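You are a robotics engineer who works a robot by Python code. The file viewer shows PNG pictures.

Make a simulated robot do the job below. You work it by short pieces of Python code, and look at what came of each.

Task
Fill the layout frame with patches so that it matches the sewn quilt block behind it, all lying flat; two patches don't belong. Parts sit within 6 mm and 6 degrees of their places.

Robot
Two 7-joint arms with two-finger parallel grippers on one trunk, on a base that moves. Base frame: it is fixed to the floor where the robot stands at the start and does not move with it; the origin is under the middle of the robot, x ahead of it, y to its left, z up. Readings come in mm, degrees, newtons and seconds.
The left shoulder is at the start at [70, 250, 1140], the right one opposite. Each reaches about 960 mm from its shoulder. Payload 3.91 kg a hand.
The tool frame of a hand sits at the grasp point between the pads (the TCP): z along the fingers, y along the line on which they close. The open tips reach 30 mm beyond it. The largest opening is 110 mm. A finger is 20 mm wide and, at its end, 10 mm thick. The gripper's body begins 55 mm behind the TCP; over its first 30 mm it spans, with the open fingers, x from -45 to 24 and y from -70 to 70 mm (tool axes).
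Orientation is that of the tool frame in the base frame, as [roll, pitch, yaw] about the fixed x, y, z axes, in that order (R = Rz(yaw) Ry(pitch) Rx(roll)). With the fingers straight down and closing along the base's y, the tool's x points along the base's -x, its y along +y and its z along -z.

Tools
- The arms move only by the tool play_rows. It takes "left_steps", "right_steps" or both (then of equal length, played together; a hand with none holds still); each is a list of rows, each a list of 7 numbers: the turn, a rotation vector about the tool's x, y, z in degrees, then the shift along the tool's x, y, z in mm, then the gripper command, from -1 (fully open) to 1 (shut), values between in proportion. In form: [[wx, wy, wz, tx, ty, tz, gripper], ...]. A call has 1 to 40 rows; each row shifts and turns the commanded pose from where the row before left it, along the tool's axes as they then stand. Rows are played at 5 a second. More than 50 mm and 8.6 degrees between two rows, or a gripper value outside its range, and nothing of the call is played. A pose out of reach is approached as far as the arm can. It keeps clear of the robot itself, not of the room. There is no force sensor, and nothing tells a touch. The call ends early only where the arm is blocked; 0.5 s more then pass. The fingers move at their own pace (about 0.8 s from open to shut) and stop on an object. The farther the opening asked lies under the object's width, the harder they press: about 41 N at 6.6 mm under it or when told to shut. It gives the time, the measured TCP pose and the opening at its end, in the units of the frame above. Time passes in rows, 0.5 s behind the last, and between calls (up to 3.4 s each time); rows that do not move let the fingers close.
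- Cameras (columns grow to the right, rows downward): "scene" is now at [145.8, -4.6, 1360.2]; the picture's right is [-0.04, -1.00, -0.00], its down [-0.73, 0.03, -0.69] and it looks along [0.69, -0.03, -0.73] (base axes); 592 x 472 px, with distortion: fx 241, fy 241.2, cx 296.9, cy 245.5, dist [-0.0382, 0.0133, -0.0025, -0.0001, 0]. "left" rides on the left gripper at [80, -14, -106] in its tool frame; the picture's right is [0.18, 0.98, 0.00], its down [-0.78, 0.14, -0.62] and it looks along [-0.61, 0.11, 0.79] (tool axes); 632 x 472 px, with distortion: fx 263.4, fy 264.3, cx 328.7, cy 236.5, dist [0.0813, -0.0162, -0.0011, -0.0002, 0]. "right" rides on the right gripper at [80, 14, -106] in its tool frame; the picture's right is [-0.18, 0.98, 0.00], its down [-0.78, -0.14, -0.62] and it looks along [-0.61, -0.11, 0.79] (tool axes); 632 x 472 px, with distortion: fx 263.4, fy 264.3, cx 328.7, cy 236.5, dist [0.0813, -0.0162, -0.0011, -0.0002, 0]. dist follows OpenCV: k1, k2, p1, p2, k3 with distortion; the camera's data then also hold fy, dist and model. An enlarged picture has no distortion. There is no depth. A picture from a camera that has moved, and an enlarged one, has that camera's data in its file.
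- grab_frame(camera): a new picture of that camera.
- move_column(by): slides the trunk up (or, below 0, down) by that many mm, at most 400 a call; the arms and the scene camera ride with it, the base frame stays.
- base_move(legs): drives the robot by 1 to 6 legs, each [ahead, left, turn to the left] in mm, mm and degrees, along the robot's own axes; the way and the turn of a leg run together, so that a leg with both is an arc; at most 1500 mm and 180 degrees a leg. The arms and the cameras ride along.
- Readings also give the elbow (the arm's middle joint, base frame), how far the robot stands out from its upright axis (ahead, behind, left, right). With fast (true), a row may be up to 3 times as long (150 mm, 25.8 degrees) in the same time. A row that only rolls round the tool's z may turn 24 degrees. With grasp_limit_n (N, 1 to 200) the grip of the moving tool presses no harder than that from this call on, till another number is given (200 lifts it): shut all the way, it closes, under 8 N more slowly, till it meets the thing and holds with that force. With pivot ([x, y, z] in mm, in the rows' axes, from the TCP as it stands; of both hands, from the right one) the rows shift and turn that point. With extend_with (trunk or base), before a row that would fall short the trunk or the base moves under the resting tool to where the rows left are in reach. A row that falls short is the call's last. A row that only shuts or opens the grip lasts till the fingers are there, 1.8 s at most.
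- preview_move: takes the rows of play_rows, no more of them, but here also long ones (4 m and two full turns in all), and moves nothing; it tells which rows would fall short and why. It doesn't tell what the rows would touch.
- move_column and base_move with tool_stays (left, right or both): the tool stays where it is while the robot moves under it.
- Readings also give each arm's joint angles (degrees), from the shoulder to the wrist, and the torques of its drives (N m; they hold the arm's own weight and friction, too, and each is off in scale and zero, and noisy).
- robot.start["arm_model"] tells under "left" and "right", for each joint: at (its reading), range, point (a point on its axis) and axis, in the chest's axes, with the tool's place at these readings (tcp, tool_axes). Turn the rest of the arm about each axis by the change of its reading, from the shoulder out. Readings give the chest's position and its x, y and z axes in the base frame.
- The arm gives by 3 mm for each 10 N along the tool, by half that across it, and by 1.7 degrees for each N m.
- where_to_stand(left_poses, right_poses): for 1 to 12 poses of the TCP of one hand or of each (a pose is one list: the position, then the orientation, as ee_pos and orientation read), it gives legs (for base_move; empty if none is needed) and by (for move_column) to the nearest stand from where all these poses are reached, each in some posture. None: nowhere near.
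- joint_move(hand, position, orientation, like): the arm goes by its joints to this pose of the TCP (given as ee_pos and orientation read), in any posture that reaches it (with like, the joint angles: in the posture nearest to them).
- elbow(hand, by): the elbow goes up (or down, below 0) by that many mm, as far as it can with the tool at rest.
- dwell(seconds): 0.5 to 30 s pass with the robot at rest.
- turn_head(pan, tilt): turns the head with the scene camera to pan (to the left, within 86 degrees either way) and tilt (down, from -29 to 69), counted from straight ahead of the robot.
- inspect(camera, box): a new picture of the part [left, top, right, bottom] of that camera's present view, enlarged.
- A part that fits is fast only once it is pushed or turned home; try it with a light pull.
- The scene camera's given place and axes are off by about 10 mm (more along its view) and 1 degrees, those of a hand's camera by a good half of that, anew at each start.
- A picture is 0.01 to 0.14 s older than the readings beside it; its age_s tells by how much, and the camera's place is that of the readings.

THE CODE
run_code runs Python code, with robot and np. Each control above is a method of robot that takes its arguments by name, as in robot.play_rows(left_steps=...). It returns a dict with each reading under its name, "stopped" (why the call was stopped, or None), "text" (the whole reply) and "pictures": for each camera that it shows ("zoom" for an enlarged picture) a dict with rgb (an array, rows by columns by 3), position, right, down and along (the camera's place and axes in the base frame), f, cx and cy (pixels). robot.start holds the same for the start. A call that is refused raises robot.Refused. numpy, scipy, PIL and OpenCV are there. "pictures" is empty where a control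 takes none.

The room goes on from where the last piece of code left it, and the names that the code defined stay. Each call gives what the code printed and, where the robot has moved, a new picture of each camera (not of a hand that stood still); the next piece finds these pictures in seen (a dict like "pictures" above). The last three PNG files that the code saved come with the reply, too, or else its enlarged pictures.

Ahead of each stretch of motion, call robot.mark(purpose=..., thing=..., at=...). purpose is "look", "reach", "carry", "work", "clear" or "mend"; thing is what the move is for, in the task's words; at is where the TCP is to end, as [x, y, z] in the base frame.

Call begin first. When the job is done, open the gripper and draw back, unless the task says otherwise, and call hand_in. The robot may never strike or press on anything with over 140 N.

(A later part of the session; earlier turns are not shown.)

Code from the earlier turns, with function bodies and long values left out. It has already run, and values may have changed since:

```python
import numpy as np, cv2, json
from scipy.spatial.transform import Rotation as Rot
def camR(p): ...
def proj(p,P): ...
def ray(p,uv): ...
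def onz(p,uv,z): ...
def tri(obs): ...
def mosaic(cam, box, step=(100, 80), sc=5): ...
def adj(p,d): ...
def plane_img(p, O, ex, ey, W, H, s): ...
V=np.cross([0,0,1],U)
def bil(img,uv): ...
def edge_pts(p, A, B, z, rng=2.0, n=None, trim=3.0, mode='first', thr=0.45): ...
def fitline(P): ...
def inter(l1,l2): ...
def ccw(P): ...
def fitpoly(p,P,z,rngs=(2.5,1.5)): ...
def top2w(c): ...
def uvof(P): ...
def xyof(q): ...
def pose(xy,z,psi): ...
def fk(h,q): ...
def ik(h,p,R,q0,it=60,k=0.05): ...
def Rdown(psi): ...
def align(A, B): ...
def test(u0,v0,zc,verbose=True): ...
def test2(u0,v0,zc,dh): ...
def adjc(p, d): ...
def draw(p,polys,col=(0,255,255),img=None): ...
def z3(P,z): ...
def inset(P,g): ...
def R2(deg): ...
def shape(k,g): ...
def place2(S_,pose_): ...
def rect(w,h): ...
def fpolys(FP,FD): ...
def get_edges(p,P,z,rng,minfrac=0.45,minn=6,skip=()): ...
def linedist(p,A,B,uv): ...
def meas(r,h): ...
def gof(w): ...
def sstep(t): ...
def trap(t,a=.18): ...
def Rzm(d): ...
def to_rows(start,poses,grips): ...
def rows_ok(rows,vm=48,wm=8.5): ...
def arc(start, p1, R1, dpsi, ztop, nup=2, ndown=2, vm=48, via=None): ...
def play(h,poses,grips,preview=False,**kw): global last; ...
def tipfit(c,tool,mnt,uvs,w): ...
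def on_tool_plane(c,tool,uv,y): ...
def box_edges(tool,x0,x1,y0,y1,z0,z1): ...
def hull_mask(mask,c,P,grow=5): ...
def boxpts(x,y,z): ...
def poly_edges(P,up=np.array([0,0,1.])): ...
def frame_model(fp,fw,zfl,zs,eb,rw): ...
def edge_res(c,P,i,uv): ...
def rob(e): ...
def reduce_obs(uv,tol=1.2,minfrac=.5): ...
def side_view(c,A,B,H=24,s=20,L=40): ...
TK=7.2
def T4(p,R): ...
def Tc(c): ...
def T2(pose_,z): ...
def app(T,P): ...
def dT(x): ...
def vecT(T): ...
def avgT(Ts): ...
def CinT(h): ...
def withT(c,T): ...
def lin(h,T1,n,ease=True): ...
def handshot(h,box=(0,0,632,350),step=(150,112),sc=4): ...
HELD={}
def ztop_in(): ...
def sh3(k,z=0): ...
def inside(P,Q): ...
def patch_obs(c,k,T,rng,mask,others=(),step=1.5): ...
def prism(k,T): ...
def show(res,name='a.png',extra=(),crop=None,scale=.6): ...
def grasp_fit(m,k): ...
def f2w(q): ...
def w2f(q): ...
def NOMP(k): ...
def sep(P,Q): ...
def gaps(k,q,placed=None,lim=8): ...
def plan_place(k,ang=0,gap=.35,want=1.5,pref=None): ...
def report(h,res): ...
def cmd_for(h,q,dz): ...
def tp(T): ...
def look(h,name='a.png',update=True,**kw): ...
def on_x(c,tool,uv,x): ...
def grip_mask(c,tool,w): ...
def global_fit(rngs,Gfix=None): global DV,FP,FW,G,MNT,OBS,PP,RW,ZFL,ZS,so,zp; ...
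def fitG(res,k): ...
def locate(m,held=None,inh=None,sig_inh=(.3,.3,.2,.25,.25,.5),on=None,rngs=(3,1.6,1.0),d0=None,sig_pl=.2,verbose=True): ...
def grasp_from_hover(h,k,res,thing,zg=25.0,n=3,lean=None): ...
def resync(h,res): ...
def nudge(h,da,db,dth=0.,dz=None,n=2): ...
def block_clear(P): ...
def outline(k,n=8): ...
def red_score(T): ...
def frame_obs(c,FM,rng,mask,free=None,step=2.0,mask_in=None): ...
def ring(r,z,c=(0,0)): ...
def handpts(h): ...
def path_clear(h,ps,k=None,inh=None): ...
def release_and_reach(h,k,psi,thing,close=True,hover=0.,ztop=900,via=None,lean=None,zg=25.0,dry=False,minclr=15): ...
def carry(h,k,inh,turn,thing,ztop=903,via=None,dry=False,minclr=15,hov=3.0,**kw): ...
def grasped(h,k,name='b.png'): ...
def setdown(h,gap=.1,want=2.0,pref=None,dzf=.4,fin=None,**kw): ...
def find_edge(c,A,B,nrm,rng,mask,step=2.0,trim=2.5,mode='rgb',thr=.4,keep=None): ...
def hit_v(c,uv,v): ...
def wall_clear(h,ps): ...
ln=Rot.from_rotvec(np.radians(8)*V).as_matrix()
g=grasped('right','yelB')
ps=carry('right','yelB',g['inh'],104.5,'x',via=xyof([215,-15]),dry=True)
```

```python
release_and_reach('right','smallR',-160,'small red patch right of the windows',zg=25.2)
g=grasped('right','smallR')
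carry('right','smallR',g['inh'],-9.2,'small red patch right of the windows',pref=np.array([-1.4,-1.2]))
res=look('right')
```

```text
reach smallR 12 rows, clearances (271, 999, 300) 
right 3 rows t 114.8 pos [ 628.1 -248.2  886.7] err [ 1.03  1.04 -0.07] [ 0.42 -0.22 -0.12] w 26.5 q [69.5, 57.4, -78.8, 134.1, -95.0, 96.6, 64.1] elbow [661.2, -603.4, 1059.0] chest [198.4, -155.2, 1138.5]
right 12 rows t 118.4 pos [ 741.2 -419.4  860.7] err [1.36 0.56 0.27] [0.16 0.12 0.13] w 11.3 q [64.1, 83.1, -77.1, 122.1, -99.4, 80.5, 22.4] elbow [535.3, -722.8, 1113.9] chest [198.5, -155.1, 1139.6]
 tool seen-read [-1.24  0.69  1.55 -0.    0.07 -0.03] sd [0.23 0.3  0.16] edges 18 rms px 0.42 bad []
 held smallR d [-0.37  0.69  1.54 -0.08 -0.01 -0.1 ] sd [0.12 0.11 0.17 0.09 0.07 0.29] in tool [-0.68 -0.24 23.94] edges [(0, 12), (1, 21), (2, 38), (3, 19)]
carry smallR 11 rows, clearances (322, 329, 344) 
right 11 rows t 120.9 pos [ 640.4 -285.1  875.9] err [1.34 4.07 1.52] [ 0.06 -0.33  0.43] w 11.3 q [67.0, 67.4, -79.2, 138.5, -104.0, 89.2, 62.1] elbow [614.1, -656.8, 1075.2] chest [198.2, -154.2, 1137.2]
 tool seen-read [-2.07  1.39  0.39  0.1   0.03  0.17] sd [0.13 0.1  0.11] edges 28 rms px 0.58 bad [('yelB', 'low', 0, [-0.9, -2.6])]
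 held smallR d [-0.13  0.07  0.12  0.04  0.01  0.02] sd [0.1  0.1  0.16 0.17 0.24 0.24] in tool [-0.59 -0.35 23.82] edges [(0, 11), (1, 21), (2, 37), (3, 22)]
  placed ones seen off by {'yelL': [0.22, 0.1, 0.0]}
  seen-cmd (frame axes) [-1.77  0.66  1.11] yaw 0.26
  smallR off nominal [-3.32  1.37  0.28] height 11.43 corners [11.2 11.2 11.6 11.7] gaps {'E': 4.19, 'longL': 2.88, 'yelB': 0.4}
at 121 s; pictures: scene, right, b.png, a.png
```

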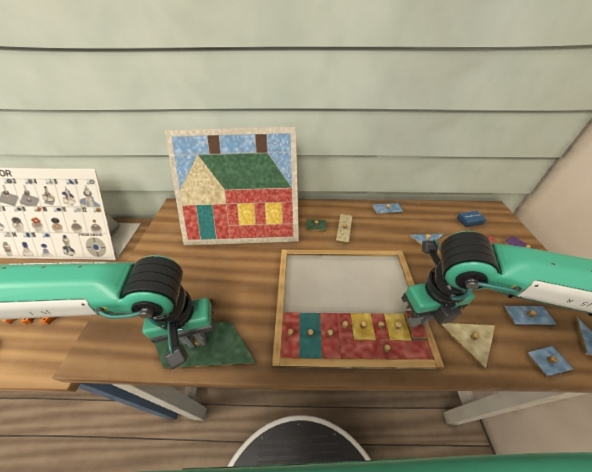

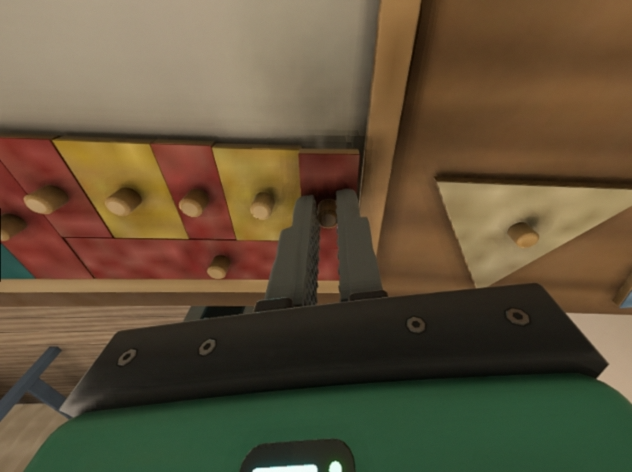

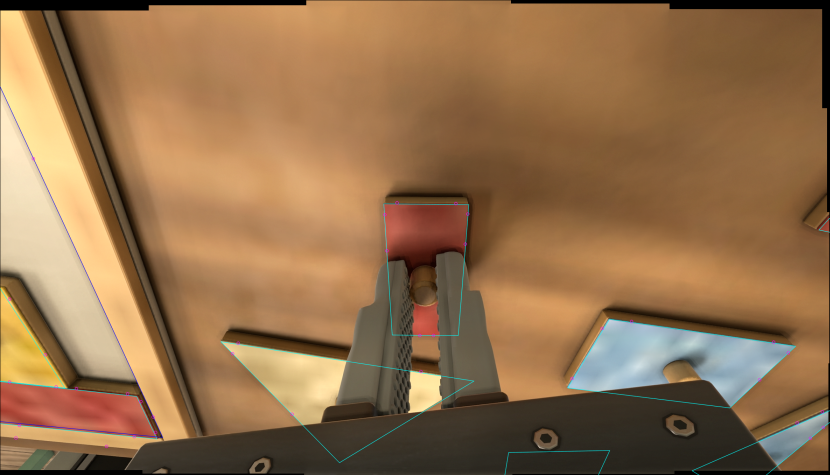

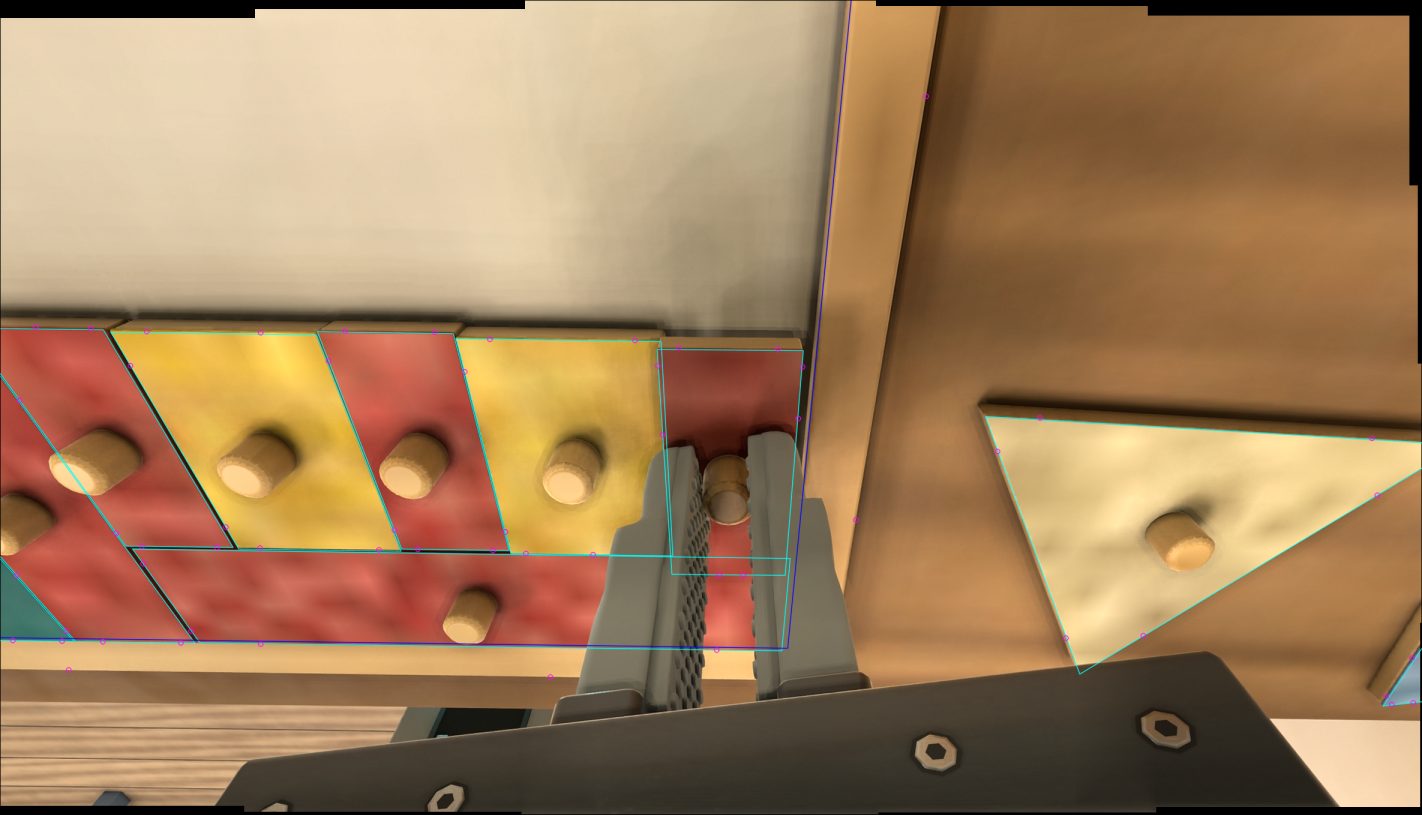

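```python
res=setdown('right',fin=[-1.5,-1.8],dzf=.2,want=2.3)
```

```text
plan fin [-1.5 -1.8] approach [-1.5  0.7] room 2.29
right 6 rows t 122.3 pos [ 638.6 -289.4  865.1] err [2.01 2.34 1.93] [ 0.2  -0.14  0.11] w 11.3 q [65.6, 67.9, -79.8, 138.2, -105.3, 88.2, 62.1] elbow [608.6, -661.0, 1071.1] chest [198.3, -154.2, 1137.3]
 tool seen-read [-1.33  1.15  0.46  0.04  0.08  0.11] sd [0.13 0.09 0.11] edges 28 rms px 0.6 bad [('yelB', 'low', 0, [-0.2, -2.8])]
 held smallR d [-0.25  0.04 -0.01  0.05  0.    0.02] sd [0.1  0.1  0.16 0.17 0.24 0.23] in tool [-0.59 -0.47 23.95] edges [(0, 12), (1, 21), (2, 38), (3, 26)]
  seen-cmd (frame axes) [-0.32  1.49  1.46] yaw 0.0
  smallR off nominal [-0.23 -1.1  -0.26] height 0.44 corners [0.5 0.4 0.4 0.4] gaps {'E': 1.11, 'longL': 0.41, 'yelB': 3.47}
at 122 s; pictures: scene, right, a.png
```

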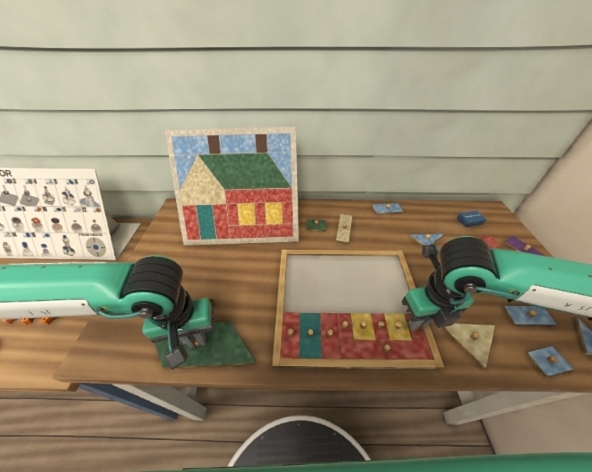

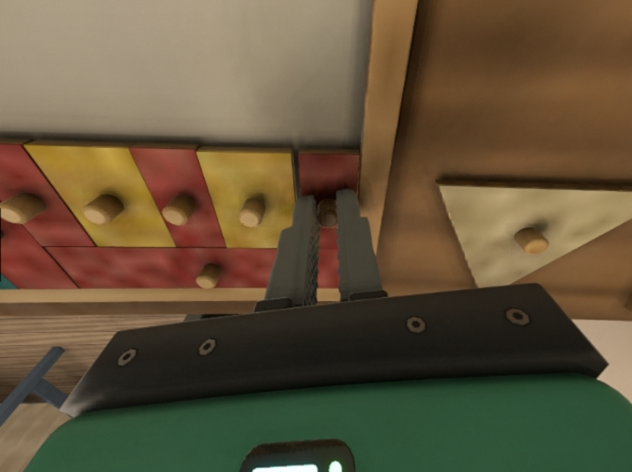

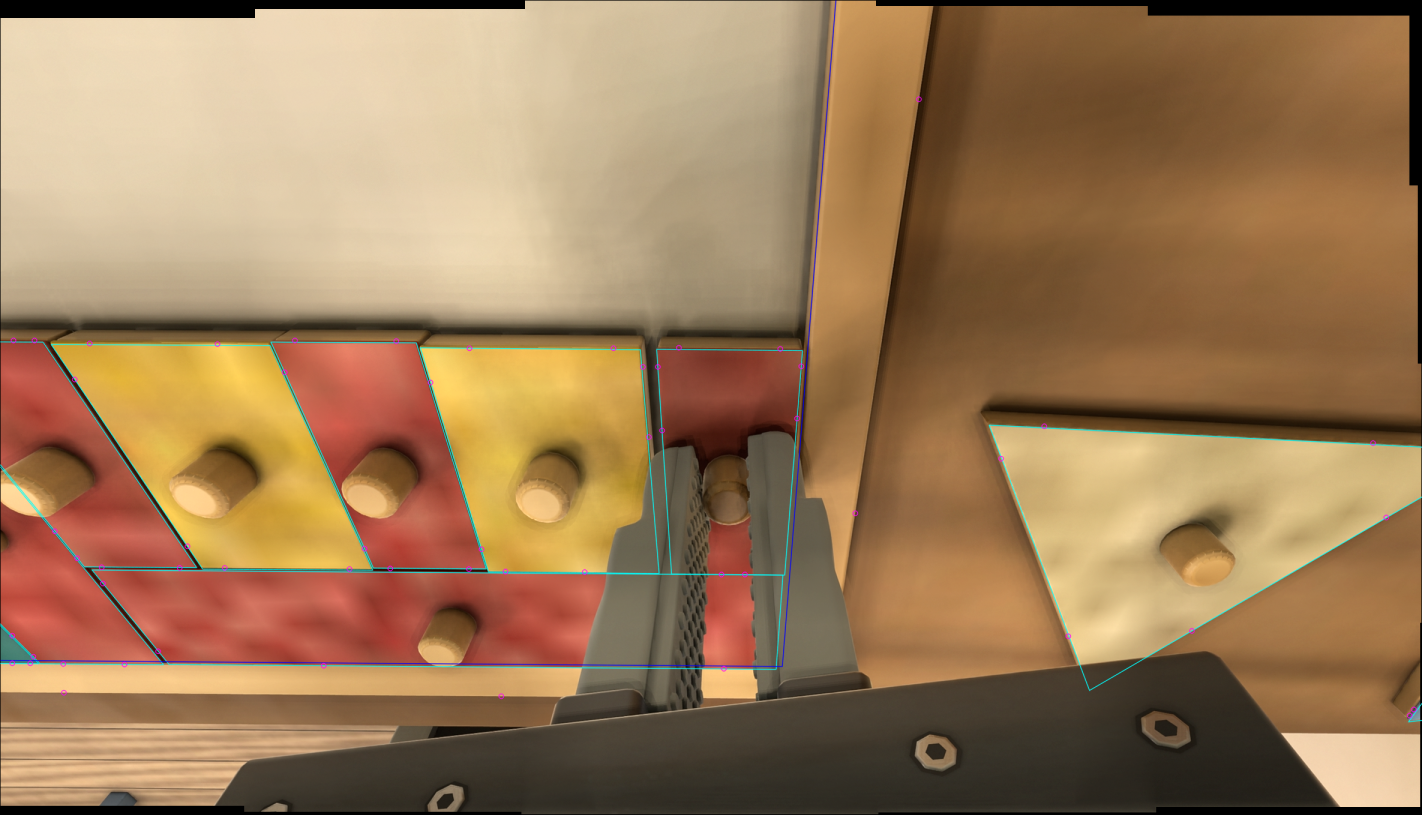

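```python
def trap2(t,a,b):
    t=np.clip(t,0,1); v=1/(1-a/2-b/2)
    return np.where(t<a,v*t*t/(2*a),np.where(t>1-b,1-v*(1-t)**2/(2*b),v*(t-a/2)))
def arc(start,p1,R1,dpsi,ztop,nup=2,ndown=2,vm=48,via=None):
    p0,R0=start; Rr=Rot.from_matrix(R0.T@Rzm(-dpsi)@R1).as_rotvec()
    for n in range(3,70):
        N=nup+n+ndown; i=np.arange(1,N+1)
        s_=trap2((i-nup)/n,min(.35,2./n),min(.55,4./n))
        xy=p0[:2]+s_[:,None]*(p1-p0)[:2]
        if via is not None: xy=xy+(4*s_*(1-s_))[:,None]*(np.asarray(via)-(p0+p1)[:2]/2)
        if ztop is None: z=p0[2]+(p1[2]-p0[2])*trap(i/N,a=min(.4,2.5/N))
        else: z=p0[2]+(ztop-p0[2])*sstep(i/(nup+1.5))+(p1[2]-ztop)*sstep((i-(N-ndown-2))/(ndown+2))
        ps=[(np.r_[xy[j],z[j]],Rzm(dpsi*s_[j])@R0@Rot.from_rotvec(Rr*s_[j]).as_matrix()) for j in range(N)]
        if rows_ok(to_rows(start,ps,[0]*N),vm): return ps
release_and_reach('right','strip',-160,'tan strip over the door',zg=25.5)
g=grasped('right','strip')
carry('right','strip',g['inh'],102.4,'tan strip over the door',pref=np.array([-1.1,-1.8]))
res=look('right')
```

```text
reach strip 16 rows, clearances (81, 999, 326) 
right 3 rows t 123.6 pos [ 637.5 -289.9  884.7] err [-0.44  1.13 -1.38] [ 0.2  -0.14  0.11] w 26.3 q [67.5, 68.0, -77.9, 139.1, -102.1, 90.2, 62.5] elbow [608.7, -659.8, 1077.1] chest [198.1, -154.2, 1137.2]
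right 16 rows t 128.0 pos [925.7 -76.8 861.9] err [0.08 2.4  1.17] [-0.06  0.08  0.13] w 11.2 q [76.7, 25.8, -79.7, 70.5, -102.9, 89.9, 26.5] elbow [733.0, -396.9, 1058.0] chest [200.3, -154.8, 1139.8]
 tool seen-read [-0.66  0.78  0.97 -0.04  0.07  0.04] sd [0.32 0.63 0.2 ] edges 9 rms px 0.31 bad []
 held strip d [ 1.53  1.08  0.99 -0.01  0.08  0.01] sd [0.05 0.07 0.21 0.09 0.11 0.07] in tool [ 0.44 -0.08 25.68] edges [(0, 98), (1, 47), (2, 93)]
carry strip 21 rows, clearances (51, 58, 82) 
right 21 rows t 132.7 pos [621.1 -45.8 875.9] err [-2.    0.84 -0.23] [ 0.21 -0.01  0.19] w 11.1 q [76.6, 26.1, -87.7, 118.7, -102.6, 92.3, -27.6] elbow [734.2, -400.1, 1055.9] chest [198.5, -154.4, 1139.6]
 tool seen-read [-1.    0.53 -0.05  0.03  0.12  0.08] sd [0.08 0.11 0.07] edges 24 rms px 0.75 bad [('medL', 'top', 2, [-3.7, 0.4])]
 held strip d [-0.64 -0.02 -0.02  0.03  0.04  0.01] sd [0.06 0.07 0.18 0.24 0.21 0.09] in tool [-0.12 -0.41 25.71] edges [(0, 94), (1, 48), (2, 79)]
  placed ones seen off by {'medL': [0.2, 0.2, 0.11], 'teal': [-0.21, -0.1, 0.04], 'medB': [0.22, 0.08, 0.05], 'smallL': [-0.21, -0.08, -0.0], 'yelL': [0.22, 0.07, -0.01]}
  seen-cmd (frame axes) [-0.81 -0.69 -0.18] yaw 0.1
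  strip off nominal [0.71 0.02 0.11] height 9.99 corners [ 9.7 10.2 10.3  9.7] gaps {'W': 1.7, 'medL': 1.5, 'teal': 1.87, 'medB': 1.5, 'smallL': 1.71}
at 133 s; pictures: scene, right, b.png, a.png
```

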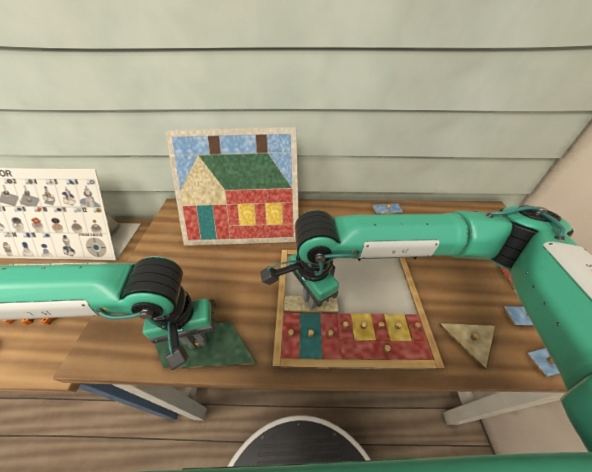

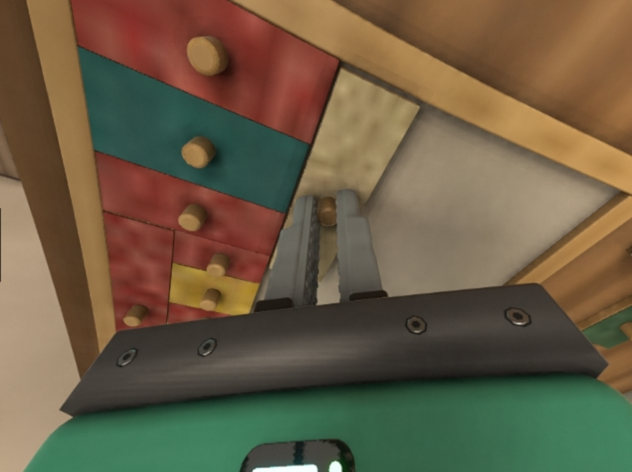

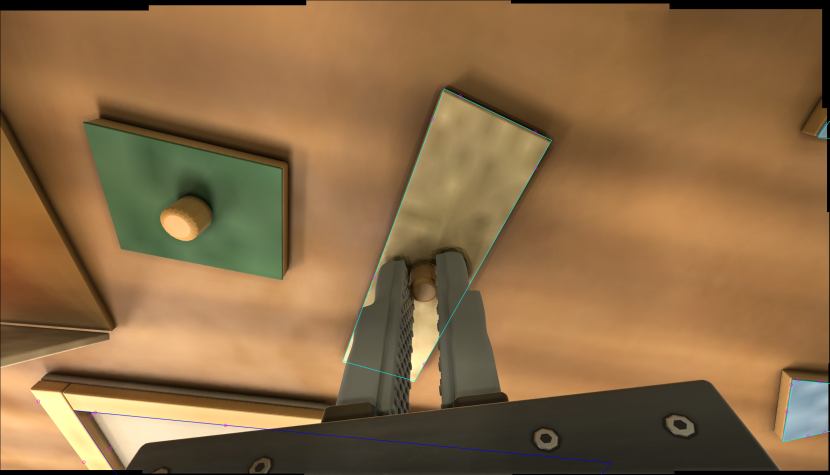

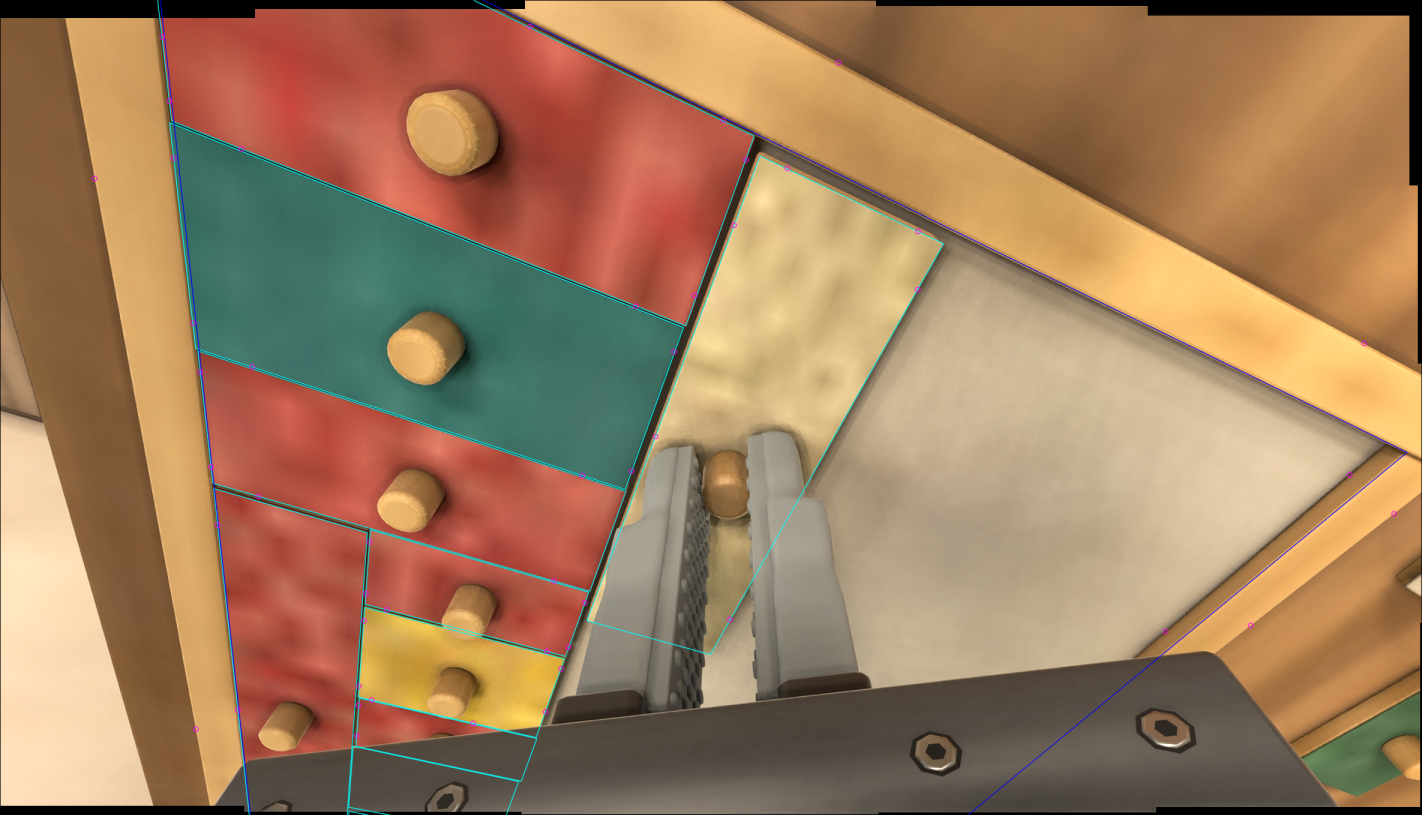

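```python
res=setdown('right',fin=[-1.7,-2.0],dzf=.3,want=2.2)
```

```text
plan fin [-1.7 -2. ] approach [1.2 0.8] room 2.19
right 6 rows t 134.1 pos [620.4 -44.  866.4] err [-0.06  0.83 -0.02] [-0.07 -0.01  0.19] w 11.1 q [76.0, 25.5, -88.6, 118.1, -103.6, 92.1, -27.3] elbow [732.1, -397.0, 1049.2] chest [198.5, -154.5, 1139.6]
 tool seen-read [-0.62 -0.27  0.36  0.02  0.02  0.05] sd [0.13 0.15 0.09] edges 21 rms px 0.57 bad [('F', 'fb', 2, [-1.8, -2.4])]
 held strip d [-0.62  0.02  0.02  0.   -0.06 -0.14] sd [0.06 0.11 0.19 0.25 0.23 0.11] in tool [-0.08 -0.43 25.66] edges [(0, 96), (1, 48)]
  seen-cmd (frame axes) [-0.14  0.29 -0.38] yaw 0.15
  strip off nominal [-0.86 -1.06 -0.11] height 0.14 corners [ 0.4 -0.1 -0.1  0.4] gaps {'W': 0.13, 'medL': 0.39, 'teal': 0.67, 'medB': 0.16, 'smallL': 0.41}
at 134 s; pictures: scene, right, a.png
```

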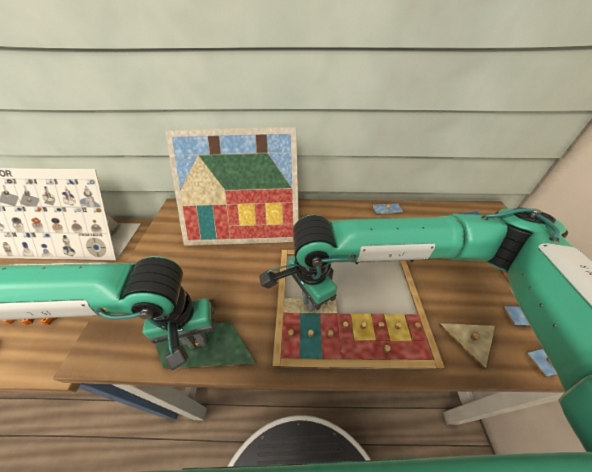

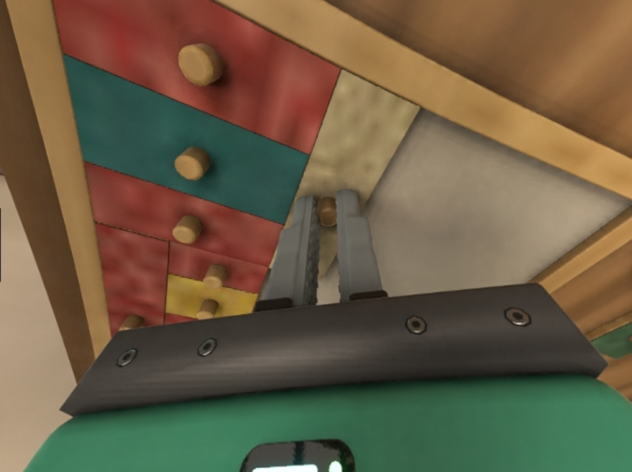

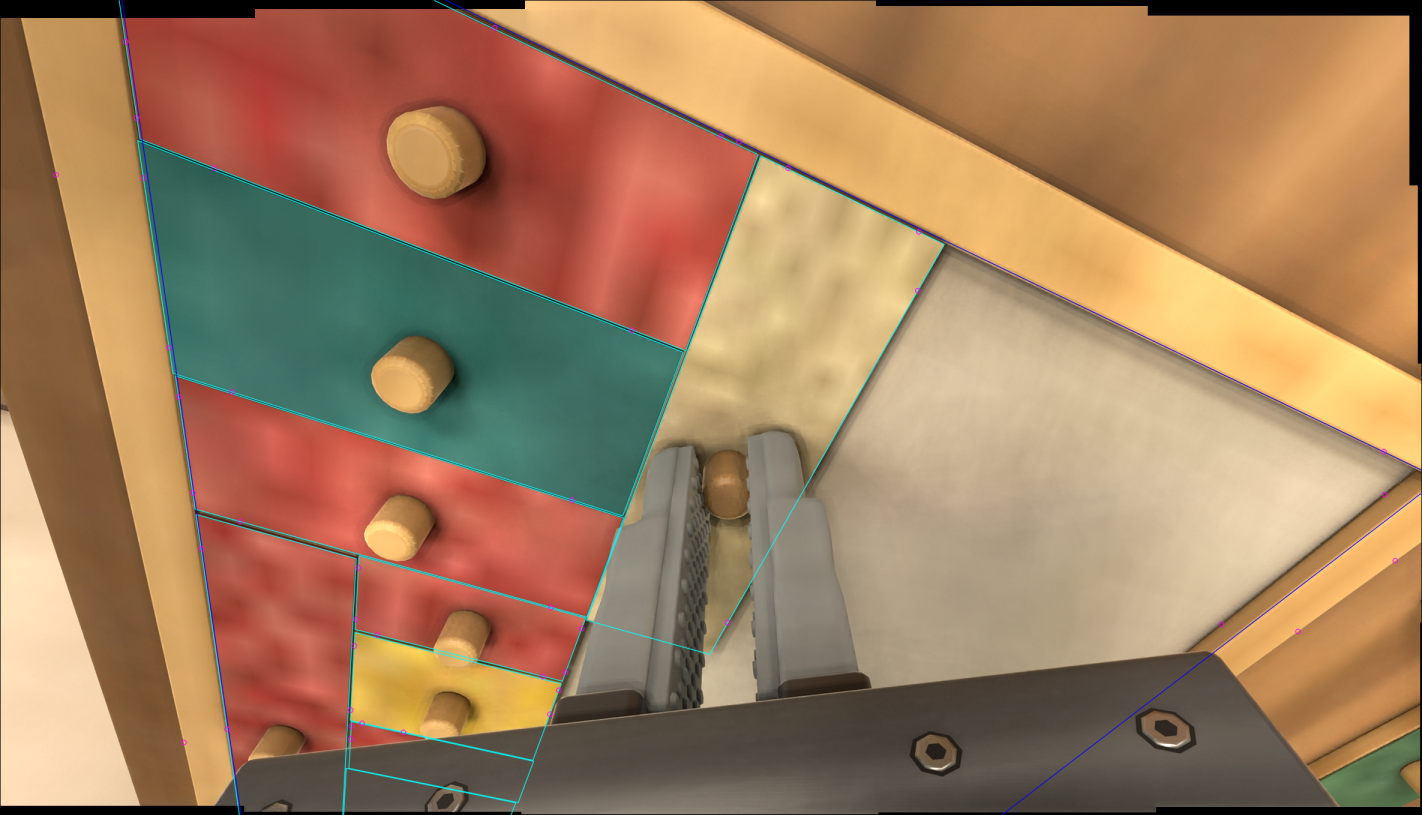

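```python
release_and_reach('right','longR',-82,'long red strip over the windows',zg=25.3)
g=grasped('right','longR')
carry('right','longR',g['inh'],-88.8,'long red strip over the windows',pref=np.array([-.4,-1.6]),hov=2.5)
res=look('right')
```

```text
reach longR 21 rows, clearances (165, 999, 79) 
right 3 rows t 135.9 pos [621.6 -45.4 887.2] err [ 0.9  -0.79  0.57] [-0.07 -0.01  0.19] w 26.3 q [77.6, 25.7, -87.0, 118.8, -101.2, 93.6, -27.0] elbow [735.3, -397.1, 1058.6] chest [198.5, -154.4, 1139.6]
right 21 rows t 142.1 pos [ 921.4 -540.5  858.3] err [-0.06 -0.23 -2.23] [0.18 0.08 0.13] w 11.5 q [74.6, 74.8, -83.1, 82.3, -92.8, 81.4, -87.6] elbow [581.4, -691.2, 1105.9] chest [199.3, -154.9, 1136.2]
 tool seen-read [-1.68 -1.41 -0.23  0.11 -0.03 -0.17] sd [0.63 0.56 0.12] edges 9 rms px 0.19 bad []
 held longR d [-1.12  3.51 -0.2   0.04 -0.11  0.53] sd [0.15 0.07 0.08 0.11 0.11 0.07] in tool [ 3.74 -0.53 23.29] edges [(0, 170), (1, 48), (2, 228), (3, 48)]
carry longR 19 rows, clearances (239, 198, 275) 
right 19 rows t 146.2 pos [ 662.2 -198.3  874.5] err [-0.74  2.79  1.28] [0.36 0.14 0.18] w 11.5 q [73.3, 51.8, -84.4, 129.7, -102.9, 90.1, 71.3] elbow [679.8, -570.7, 1065.2] chest [198.9, -154.5, 1140.8]
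 tool seen-read [-1.    0.61 -0.01  0.06  0.04  0.01] sd [0.15 0.12 0.11] edges 28 rms px 0.53 bad [('F', 'fo', 3, [2.6, 2.0])]
 held longR d [-0.07  0.01 -0.09 -0.05 -0.    0.01] sd [0.17 0.07 0.07 0.17 0.14 0.09] in tool [ 3.76 -0.6  23.38] edges [(0, 163), (1, 44), (2, 222), (3, 44)]
  seen-cmd (frame axes) [-2.13 -0.83  1.28] yaw 0.17
  longR off nominal [-2.79 -0.63  0.18] height 10.9 corners [11.7 10.2 10.1 11.6] gaps {'E': 3.76, 'medB': 0.41, 'smallL': 0.62, 'yelL': 0.76, 'smallB': 0.57, 'yelB': 1.5, 'smallR': 1.66, 'strip': -1.05}
at 146 s; pictures: scene, right, b.png, a.png
```

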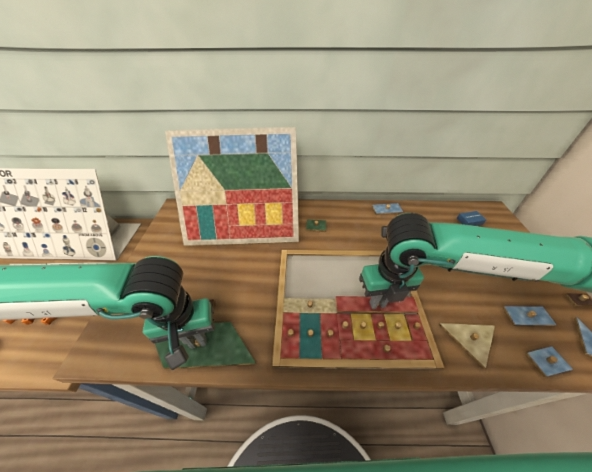

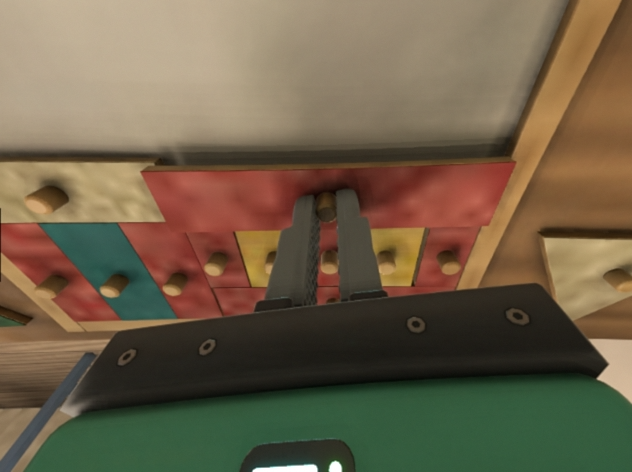

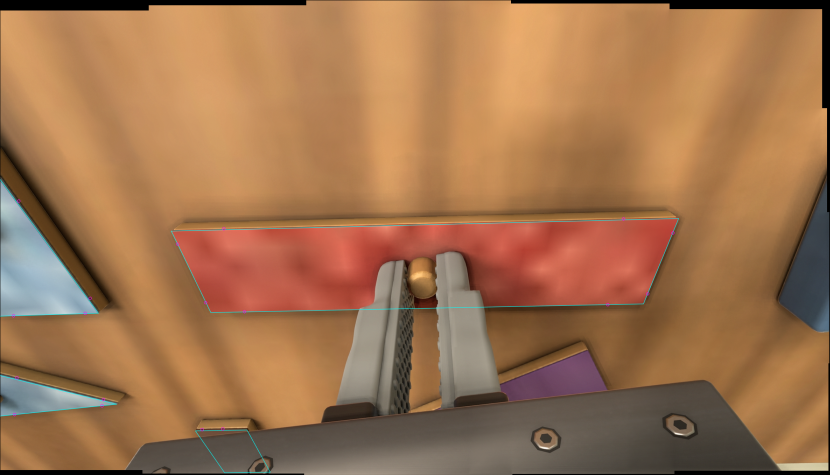

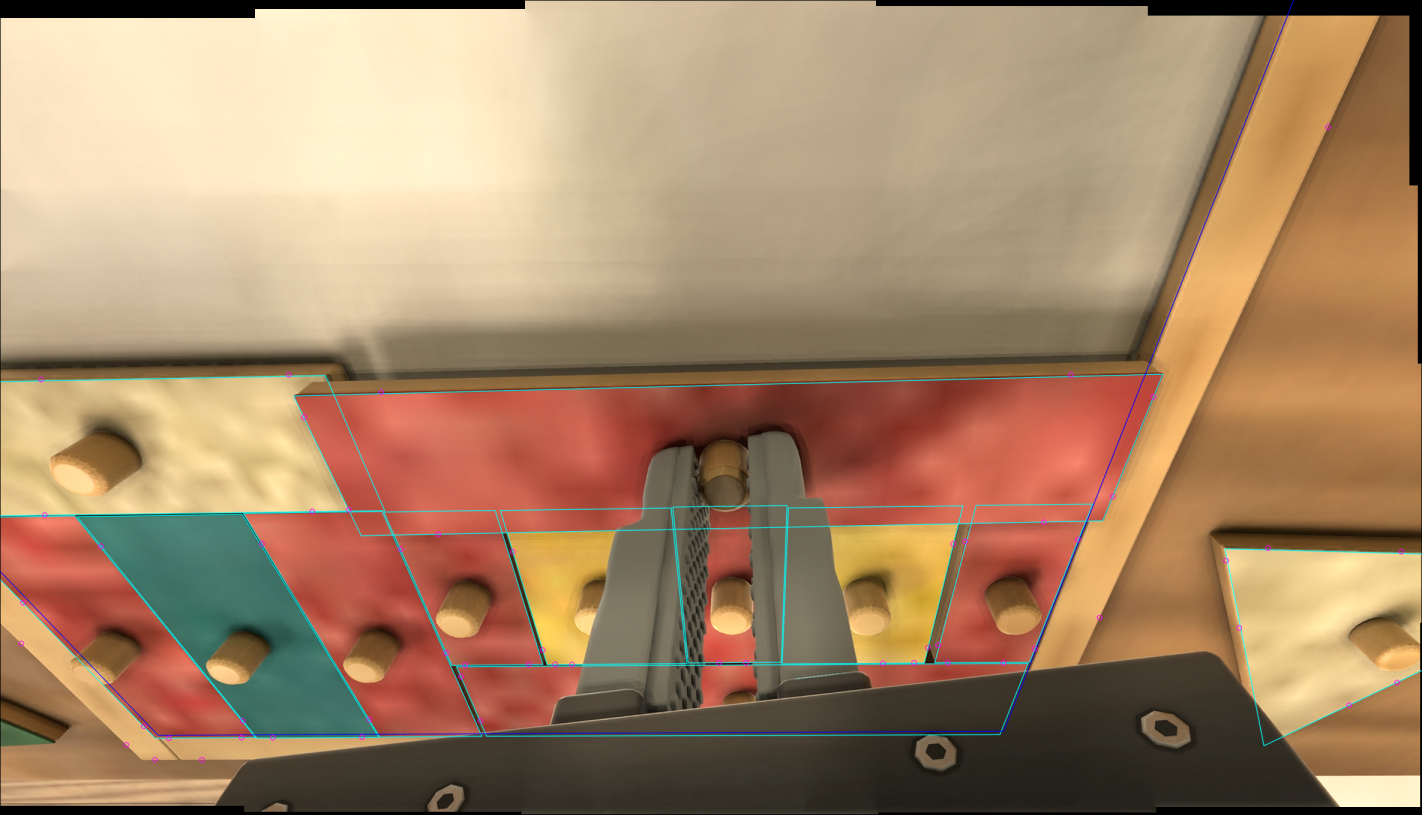

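```python
def centre(h,off,dz=TK+1.3,n=3):
    H_=HELD[h]; q=np.r_[NOMP(H_['k'])[:2]+off,H_['ang']]
    play(h,lin(h,cmd_for(h,q,dz),n),[1.]*n)
    return look(h,rngs=(2.5,1.4,1.0))
res=centre('right',[-.8,.6])
```

```text
right 3 rows t 147.2 pos [ 664.4 -199.8  873. ] err [-0.2   2.71  2.16] [0.23 0.07 0.35] w 11.5 q [73.3, 51.8, -84.6, 129.4, -103.1, 90.4, 71.1] elbow [679.8, -570.7, 1065.2] chest [198.8, -154.4, 1140.9]
 tool seen-read [-1.16  0.19  0.34  0.12 -0.07  0.  ] sd [0.15 0.11 0.11] edges 28 rms px 0.45 bad []
 held longR d [-0.05  0.01 -0.08 -0.07  0.02 -0.01] sd [0.17 0.07 0.07 0.17 0.14 0.09] in tool [ 3.76 -0.58 23.37] edges [(0, 168), (1, 45), (2, 223), (3, 48)]
  seen-cmd (frame axes) [-2.28 -0.55  1.82] yaw 0.35
  longR off nominal [-0.88  0.84  0.17] height 9.05 corners [9.  9.2 9.2 8.9] gaps {'E': 1.85, 'medB': 1.9, 'smallL': 2.09, 'yelL': 2.22, 'smallB': 2.06, 'yelB': 2.98, 'smallR': 3.15, 'strip': 0.87}
at 147 s; pictures: scene, a.png
```

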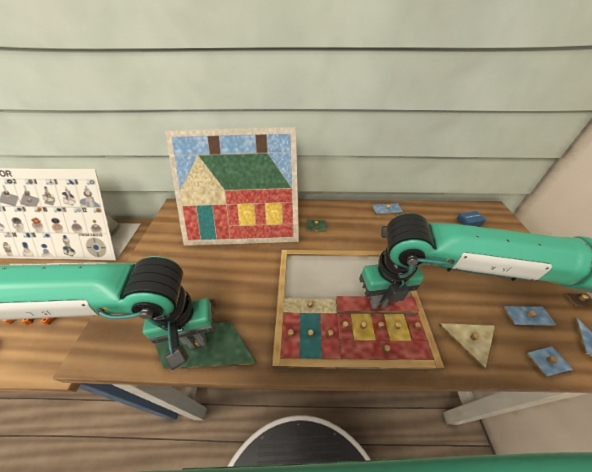

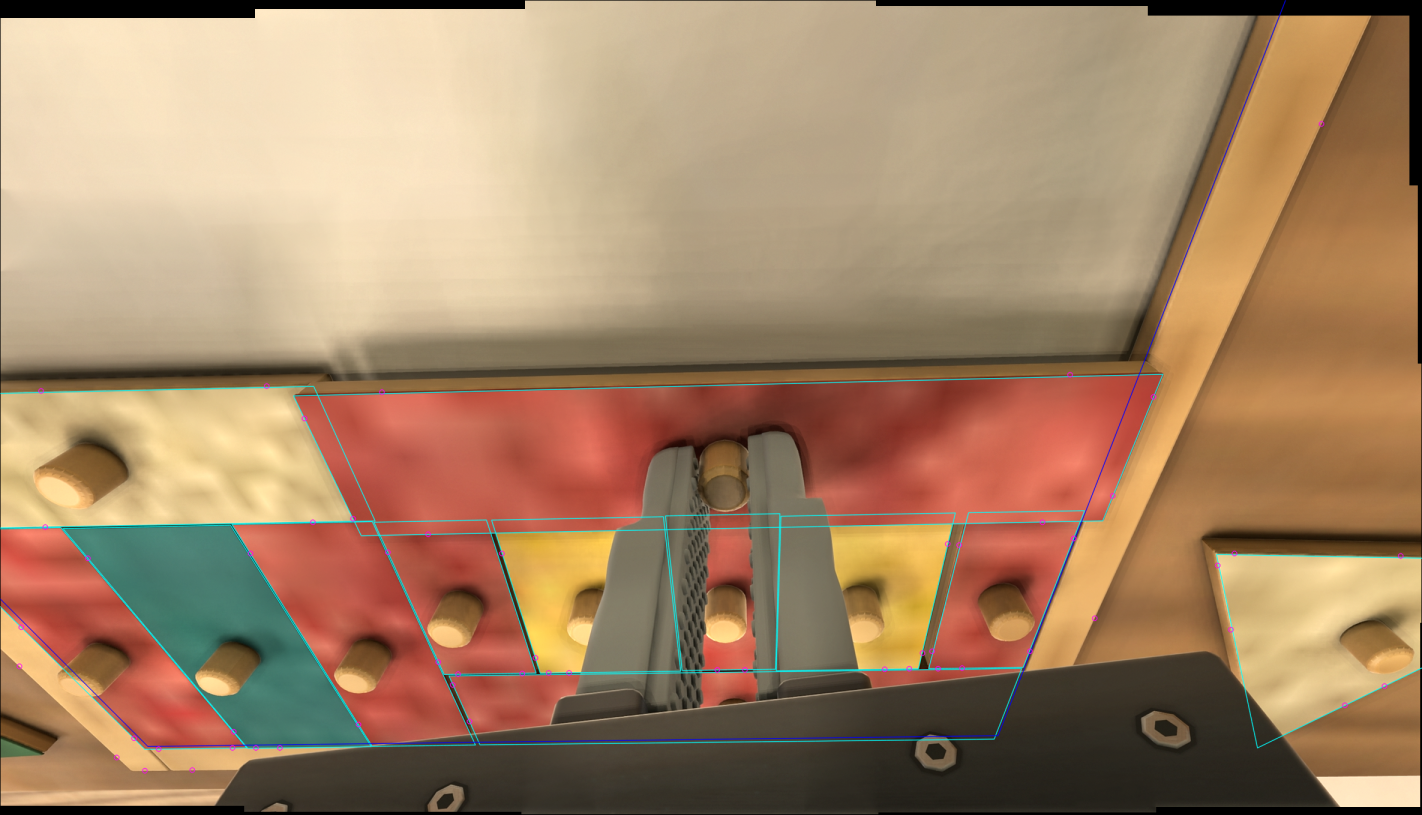

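```python
def setdown2(h,ap,fin,dzf=.3,**kw):
    H_=HELD[h]; k=H_['k']; z0=H_['res']['Ts'][k][2,3]-ztop_in()
    ap=np.r_[NOMP(k)[:2]+ap,H_['ang']]; fin=np.r_[NOMP(k)[:2]+fin,H_['ang']]
    print(' approach gaps',gaps(k,ap),'final gaps',gaps(k,fin))
    wp=[(ap,max(z0-1,TK+1.0)),(ap,5.8),(ap,2.8),(ap*.7+fin*.3,dzf+.9),(ap*.15+fin*.85,dzf+.5),(fin,dzf)]
    play(h,[tp(cmd_for(h,q,dz)) for q,dz in wp],[1.]*len(wp))
    return look(h,rngs=(2.2,1.4,1.0),**kw)
res=setdown2('right',[-.45,.7],[-.45,-2.1],dzf=.2)
```

```text
approach gaps {'E': 1.48, 'medB': 2.24, 'smallL': 2.2, 'yelL': 2.24, 'smallB': 1.97, 'yelB': 2.8, 'smallR': 2.82, 'strip': 1.35} final gaps {'E': 1.48, 'medB': 2.23, 'smallL': -0.6, 'yelL': -0.56, 'smallB': -0.83, 'yelB': 0.0, 'smallR': 0.02, 'strip': 1.35}
right 6 rows t 148.6 pos [ 663.  -201.   863.6] err [1.12 2.8  1.62] [ 0.43 -0.05  0.02] w 11.5 q [72.3, 52.0, -85.1, 129.7, -104.8, 89.7, 71.8] elbow [678.7, -571.3, 1058.8] chest [198.8, -154.4, 1140.9]
 tool seen-read [-1.48  0.07 -0.77 -0.12  0.08  0.01] sd [0.19 0.11 0.1 ] edges 24 rms px 0.52 bad [('F', 'fo', 3, [2.3, 1.8])]
 held longR d [ 0.06  0.07  0.03  0.05  0.06 -0.03] sd [0.18 0.07 0.08 0.17 0.14 0.09] in tool [ 3.81 -0.46 23.26] edges [(0, 168), (1, 47), (2, 224), (3, 48)]
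  seen-cmd (frame axes) [-2.08  0.4   2.38] yaw 0.01
  longR off nominal [-0.07 -0.92 -0.36] height 0.89 corners [0.7 0.7 1.1 1. ] gaps {'E': 0.97, 'medB': 2.46, 'smallL': 0.94, 'yelL': 0.7, 'smallB': 0.37, 'yelB': 0.81, 'smallR': 0.67, 'strip': 1.64}
at 149 s; pictures: scene, right, a.png
```

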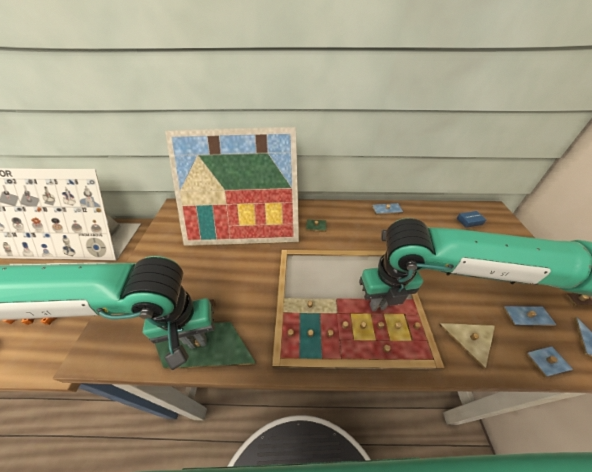

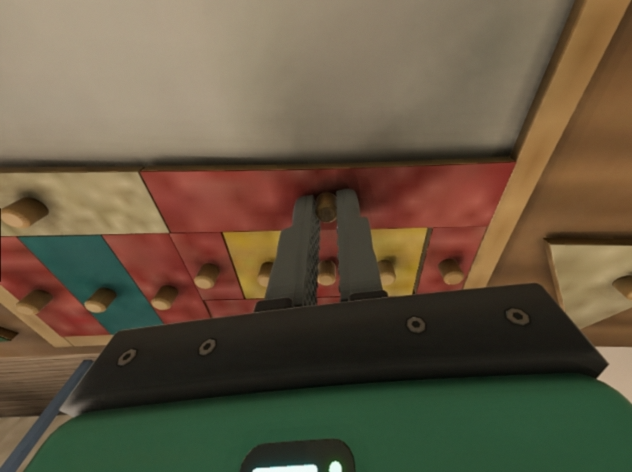

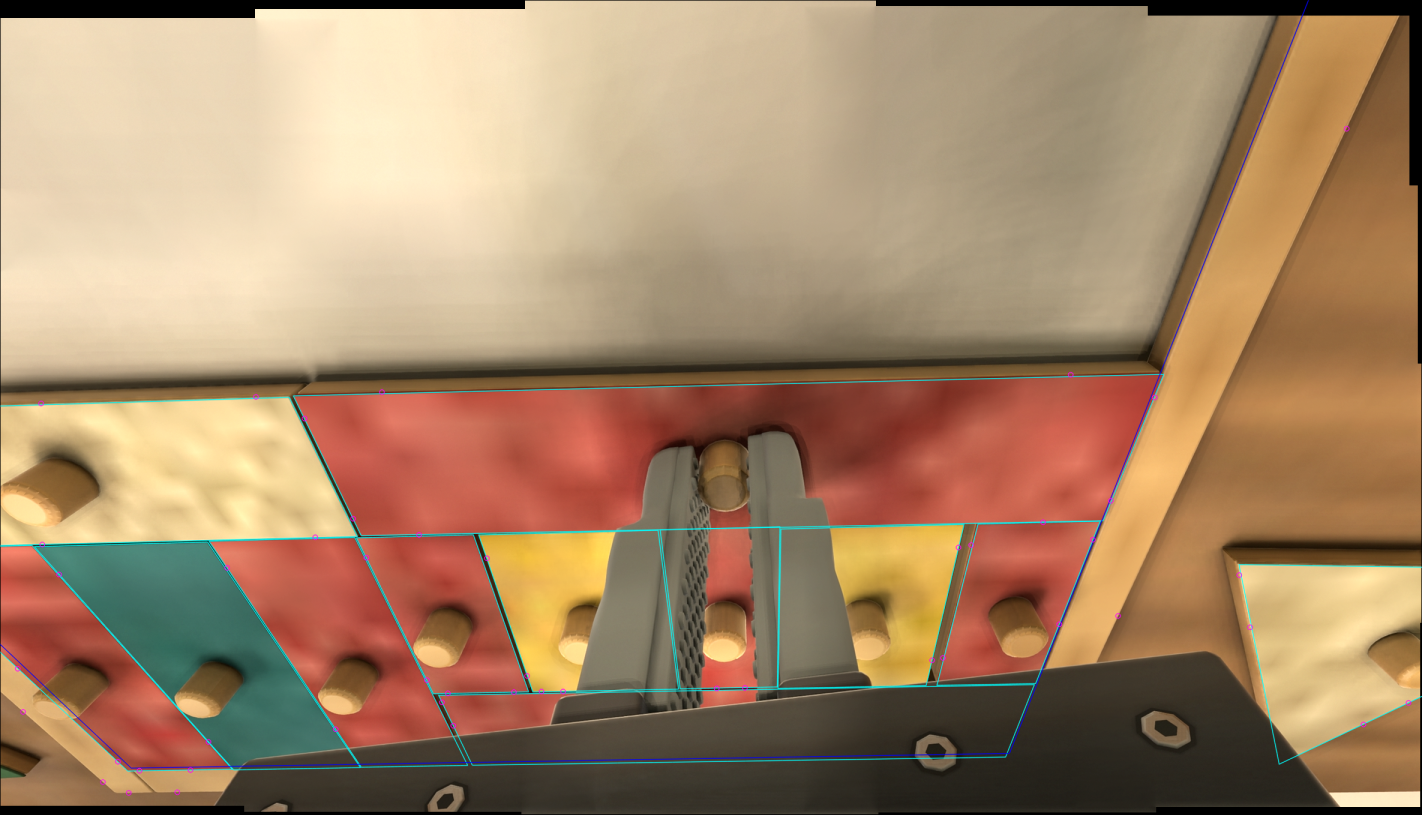

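```python
release_and_reach('right','gable',-178,'tan gable triangle',zg=25.3)
g=grasped('right','gable')
carry('right','gable',g['inh'],182.6,'tan gable triangle',pref=np.array([-.3,-2.2]))
res=look('right')
```

```text
reach gable 13 rows, clearances (239, 999, 274) 
right 3 rows t 150.0 pos [ 662.6 -201.7  885.1] err [ 0.92 -0.01 -0.87] [ 0.43 -0.05  0.02] w 26.4 q [74.0, 52.4, -83.4, 130.5, -102.0, 91.4, 71.9] elbow [681.9, -573.3, 1068.7] chest [198.8, -154.4, 1140.8]
right 13 rows t 153.9 pos [ 649.5 -415.   858.5] err [ 0.52  1.   -2.03] [0.25 0.19 0.13] w 11.3 q [66.4, 90.7, -84.5, 137.2, -103.1, 77.3, 49.0] elbow [490.2, -741.6, 1133.9] chest [198.2, -155.0, 1137.7]
 tool seen-read [-2.44  1.47 -0.76  0.1   0.06  0.09] sd [0.18 0.19 0.12] edges 22 rms px 2.91 bad [('F', 'fi', 1, [-2.3, 0.1]), ('yelB', 'top', 1, [-2.6, -2.5]), ('smallR', 'top', 3, [-2.7, -2.1]), ('longR', 'low', 1, [12.9, 13.2])]
 held gable d [ 0.63 -2.36 -0.73  0.06  0.1   0.06] sd [0.09 0.09 0.13 0.08 0.07 0.07] in tool [ 1.65 -0.42 24.  ] edges [(0, 156), (1, 86), (2, 79)]
carry gable 30 rows, clearances (142, 97, 136) 
right 30 rows t 160.9 pos [676.1 -28.1 875.8] err [2.2  2.4  1.36] [ 0.21  0.01 -0.12] w 11.3 q [79.7, 25.5, -89.2, 109.7, -100.3, 89.8, -97.4] elbow [739.0, -394.7, 1070.0] chest [198.6, -153.6, 1139.2]
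 tool seen-read [ 0.26 -0.6   0.44  0.    0.02  0.04] sd [0.1  0.13 0.11] edges 22 rms px 0.52 bad []
 held gable d [-0.02  0.01 -0.15 -0.07  0.04 -0.  ] sd [0.11 0.09 0.13 0.15 0.24 0.1 ] in tool [ 1.63 -0.4  24.15] edges [(0, 157), (1, 86), (2, 79)]
  seen-cmd (frame axes) [-1.08  2.57  0.92] yaw -0.17
  gable off nominal [-0.59  3.29 -0.17] height 10.97 corners [11.3 10.7 10.9] gaps {'W': 0.75, 'strip': 5.03, 'longR': 4.51}
at 161 s; pictures: scene, right, b.png, a.png
```

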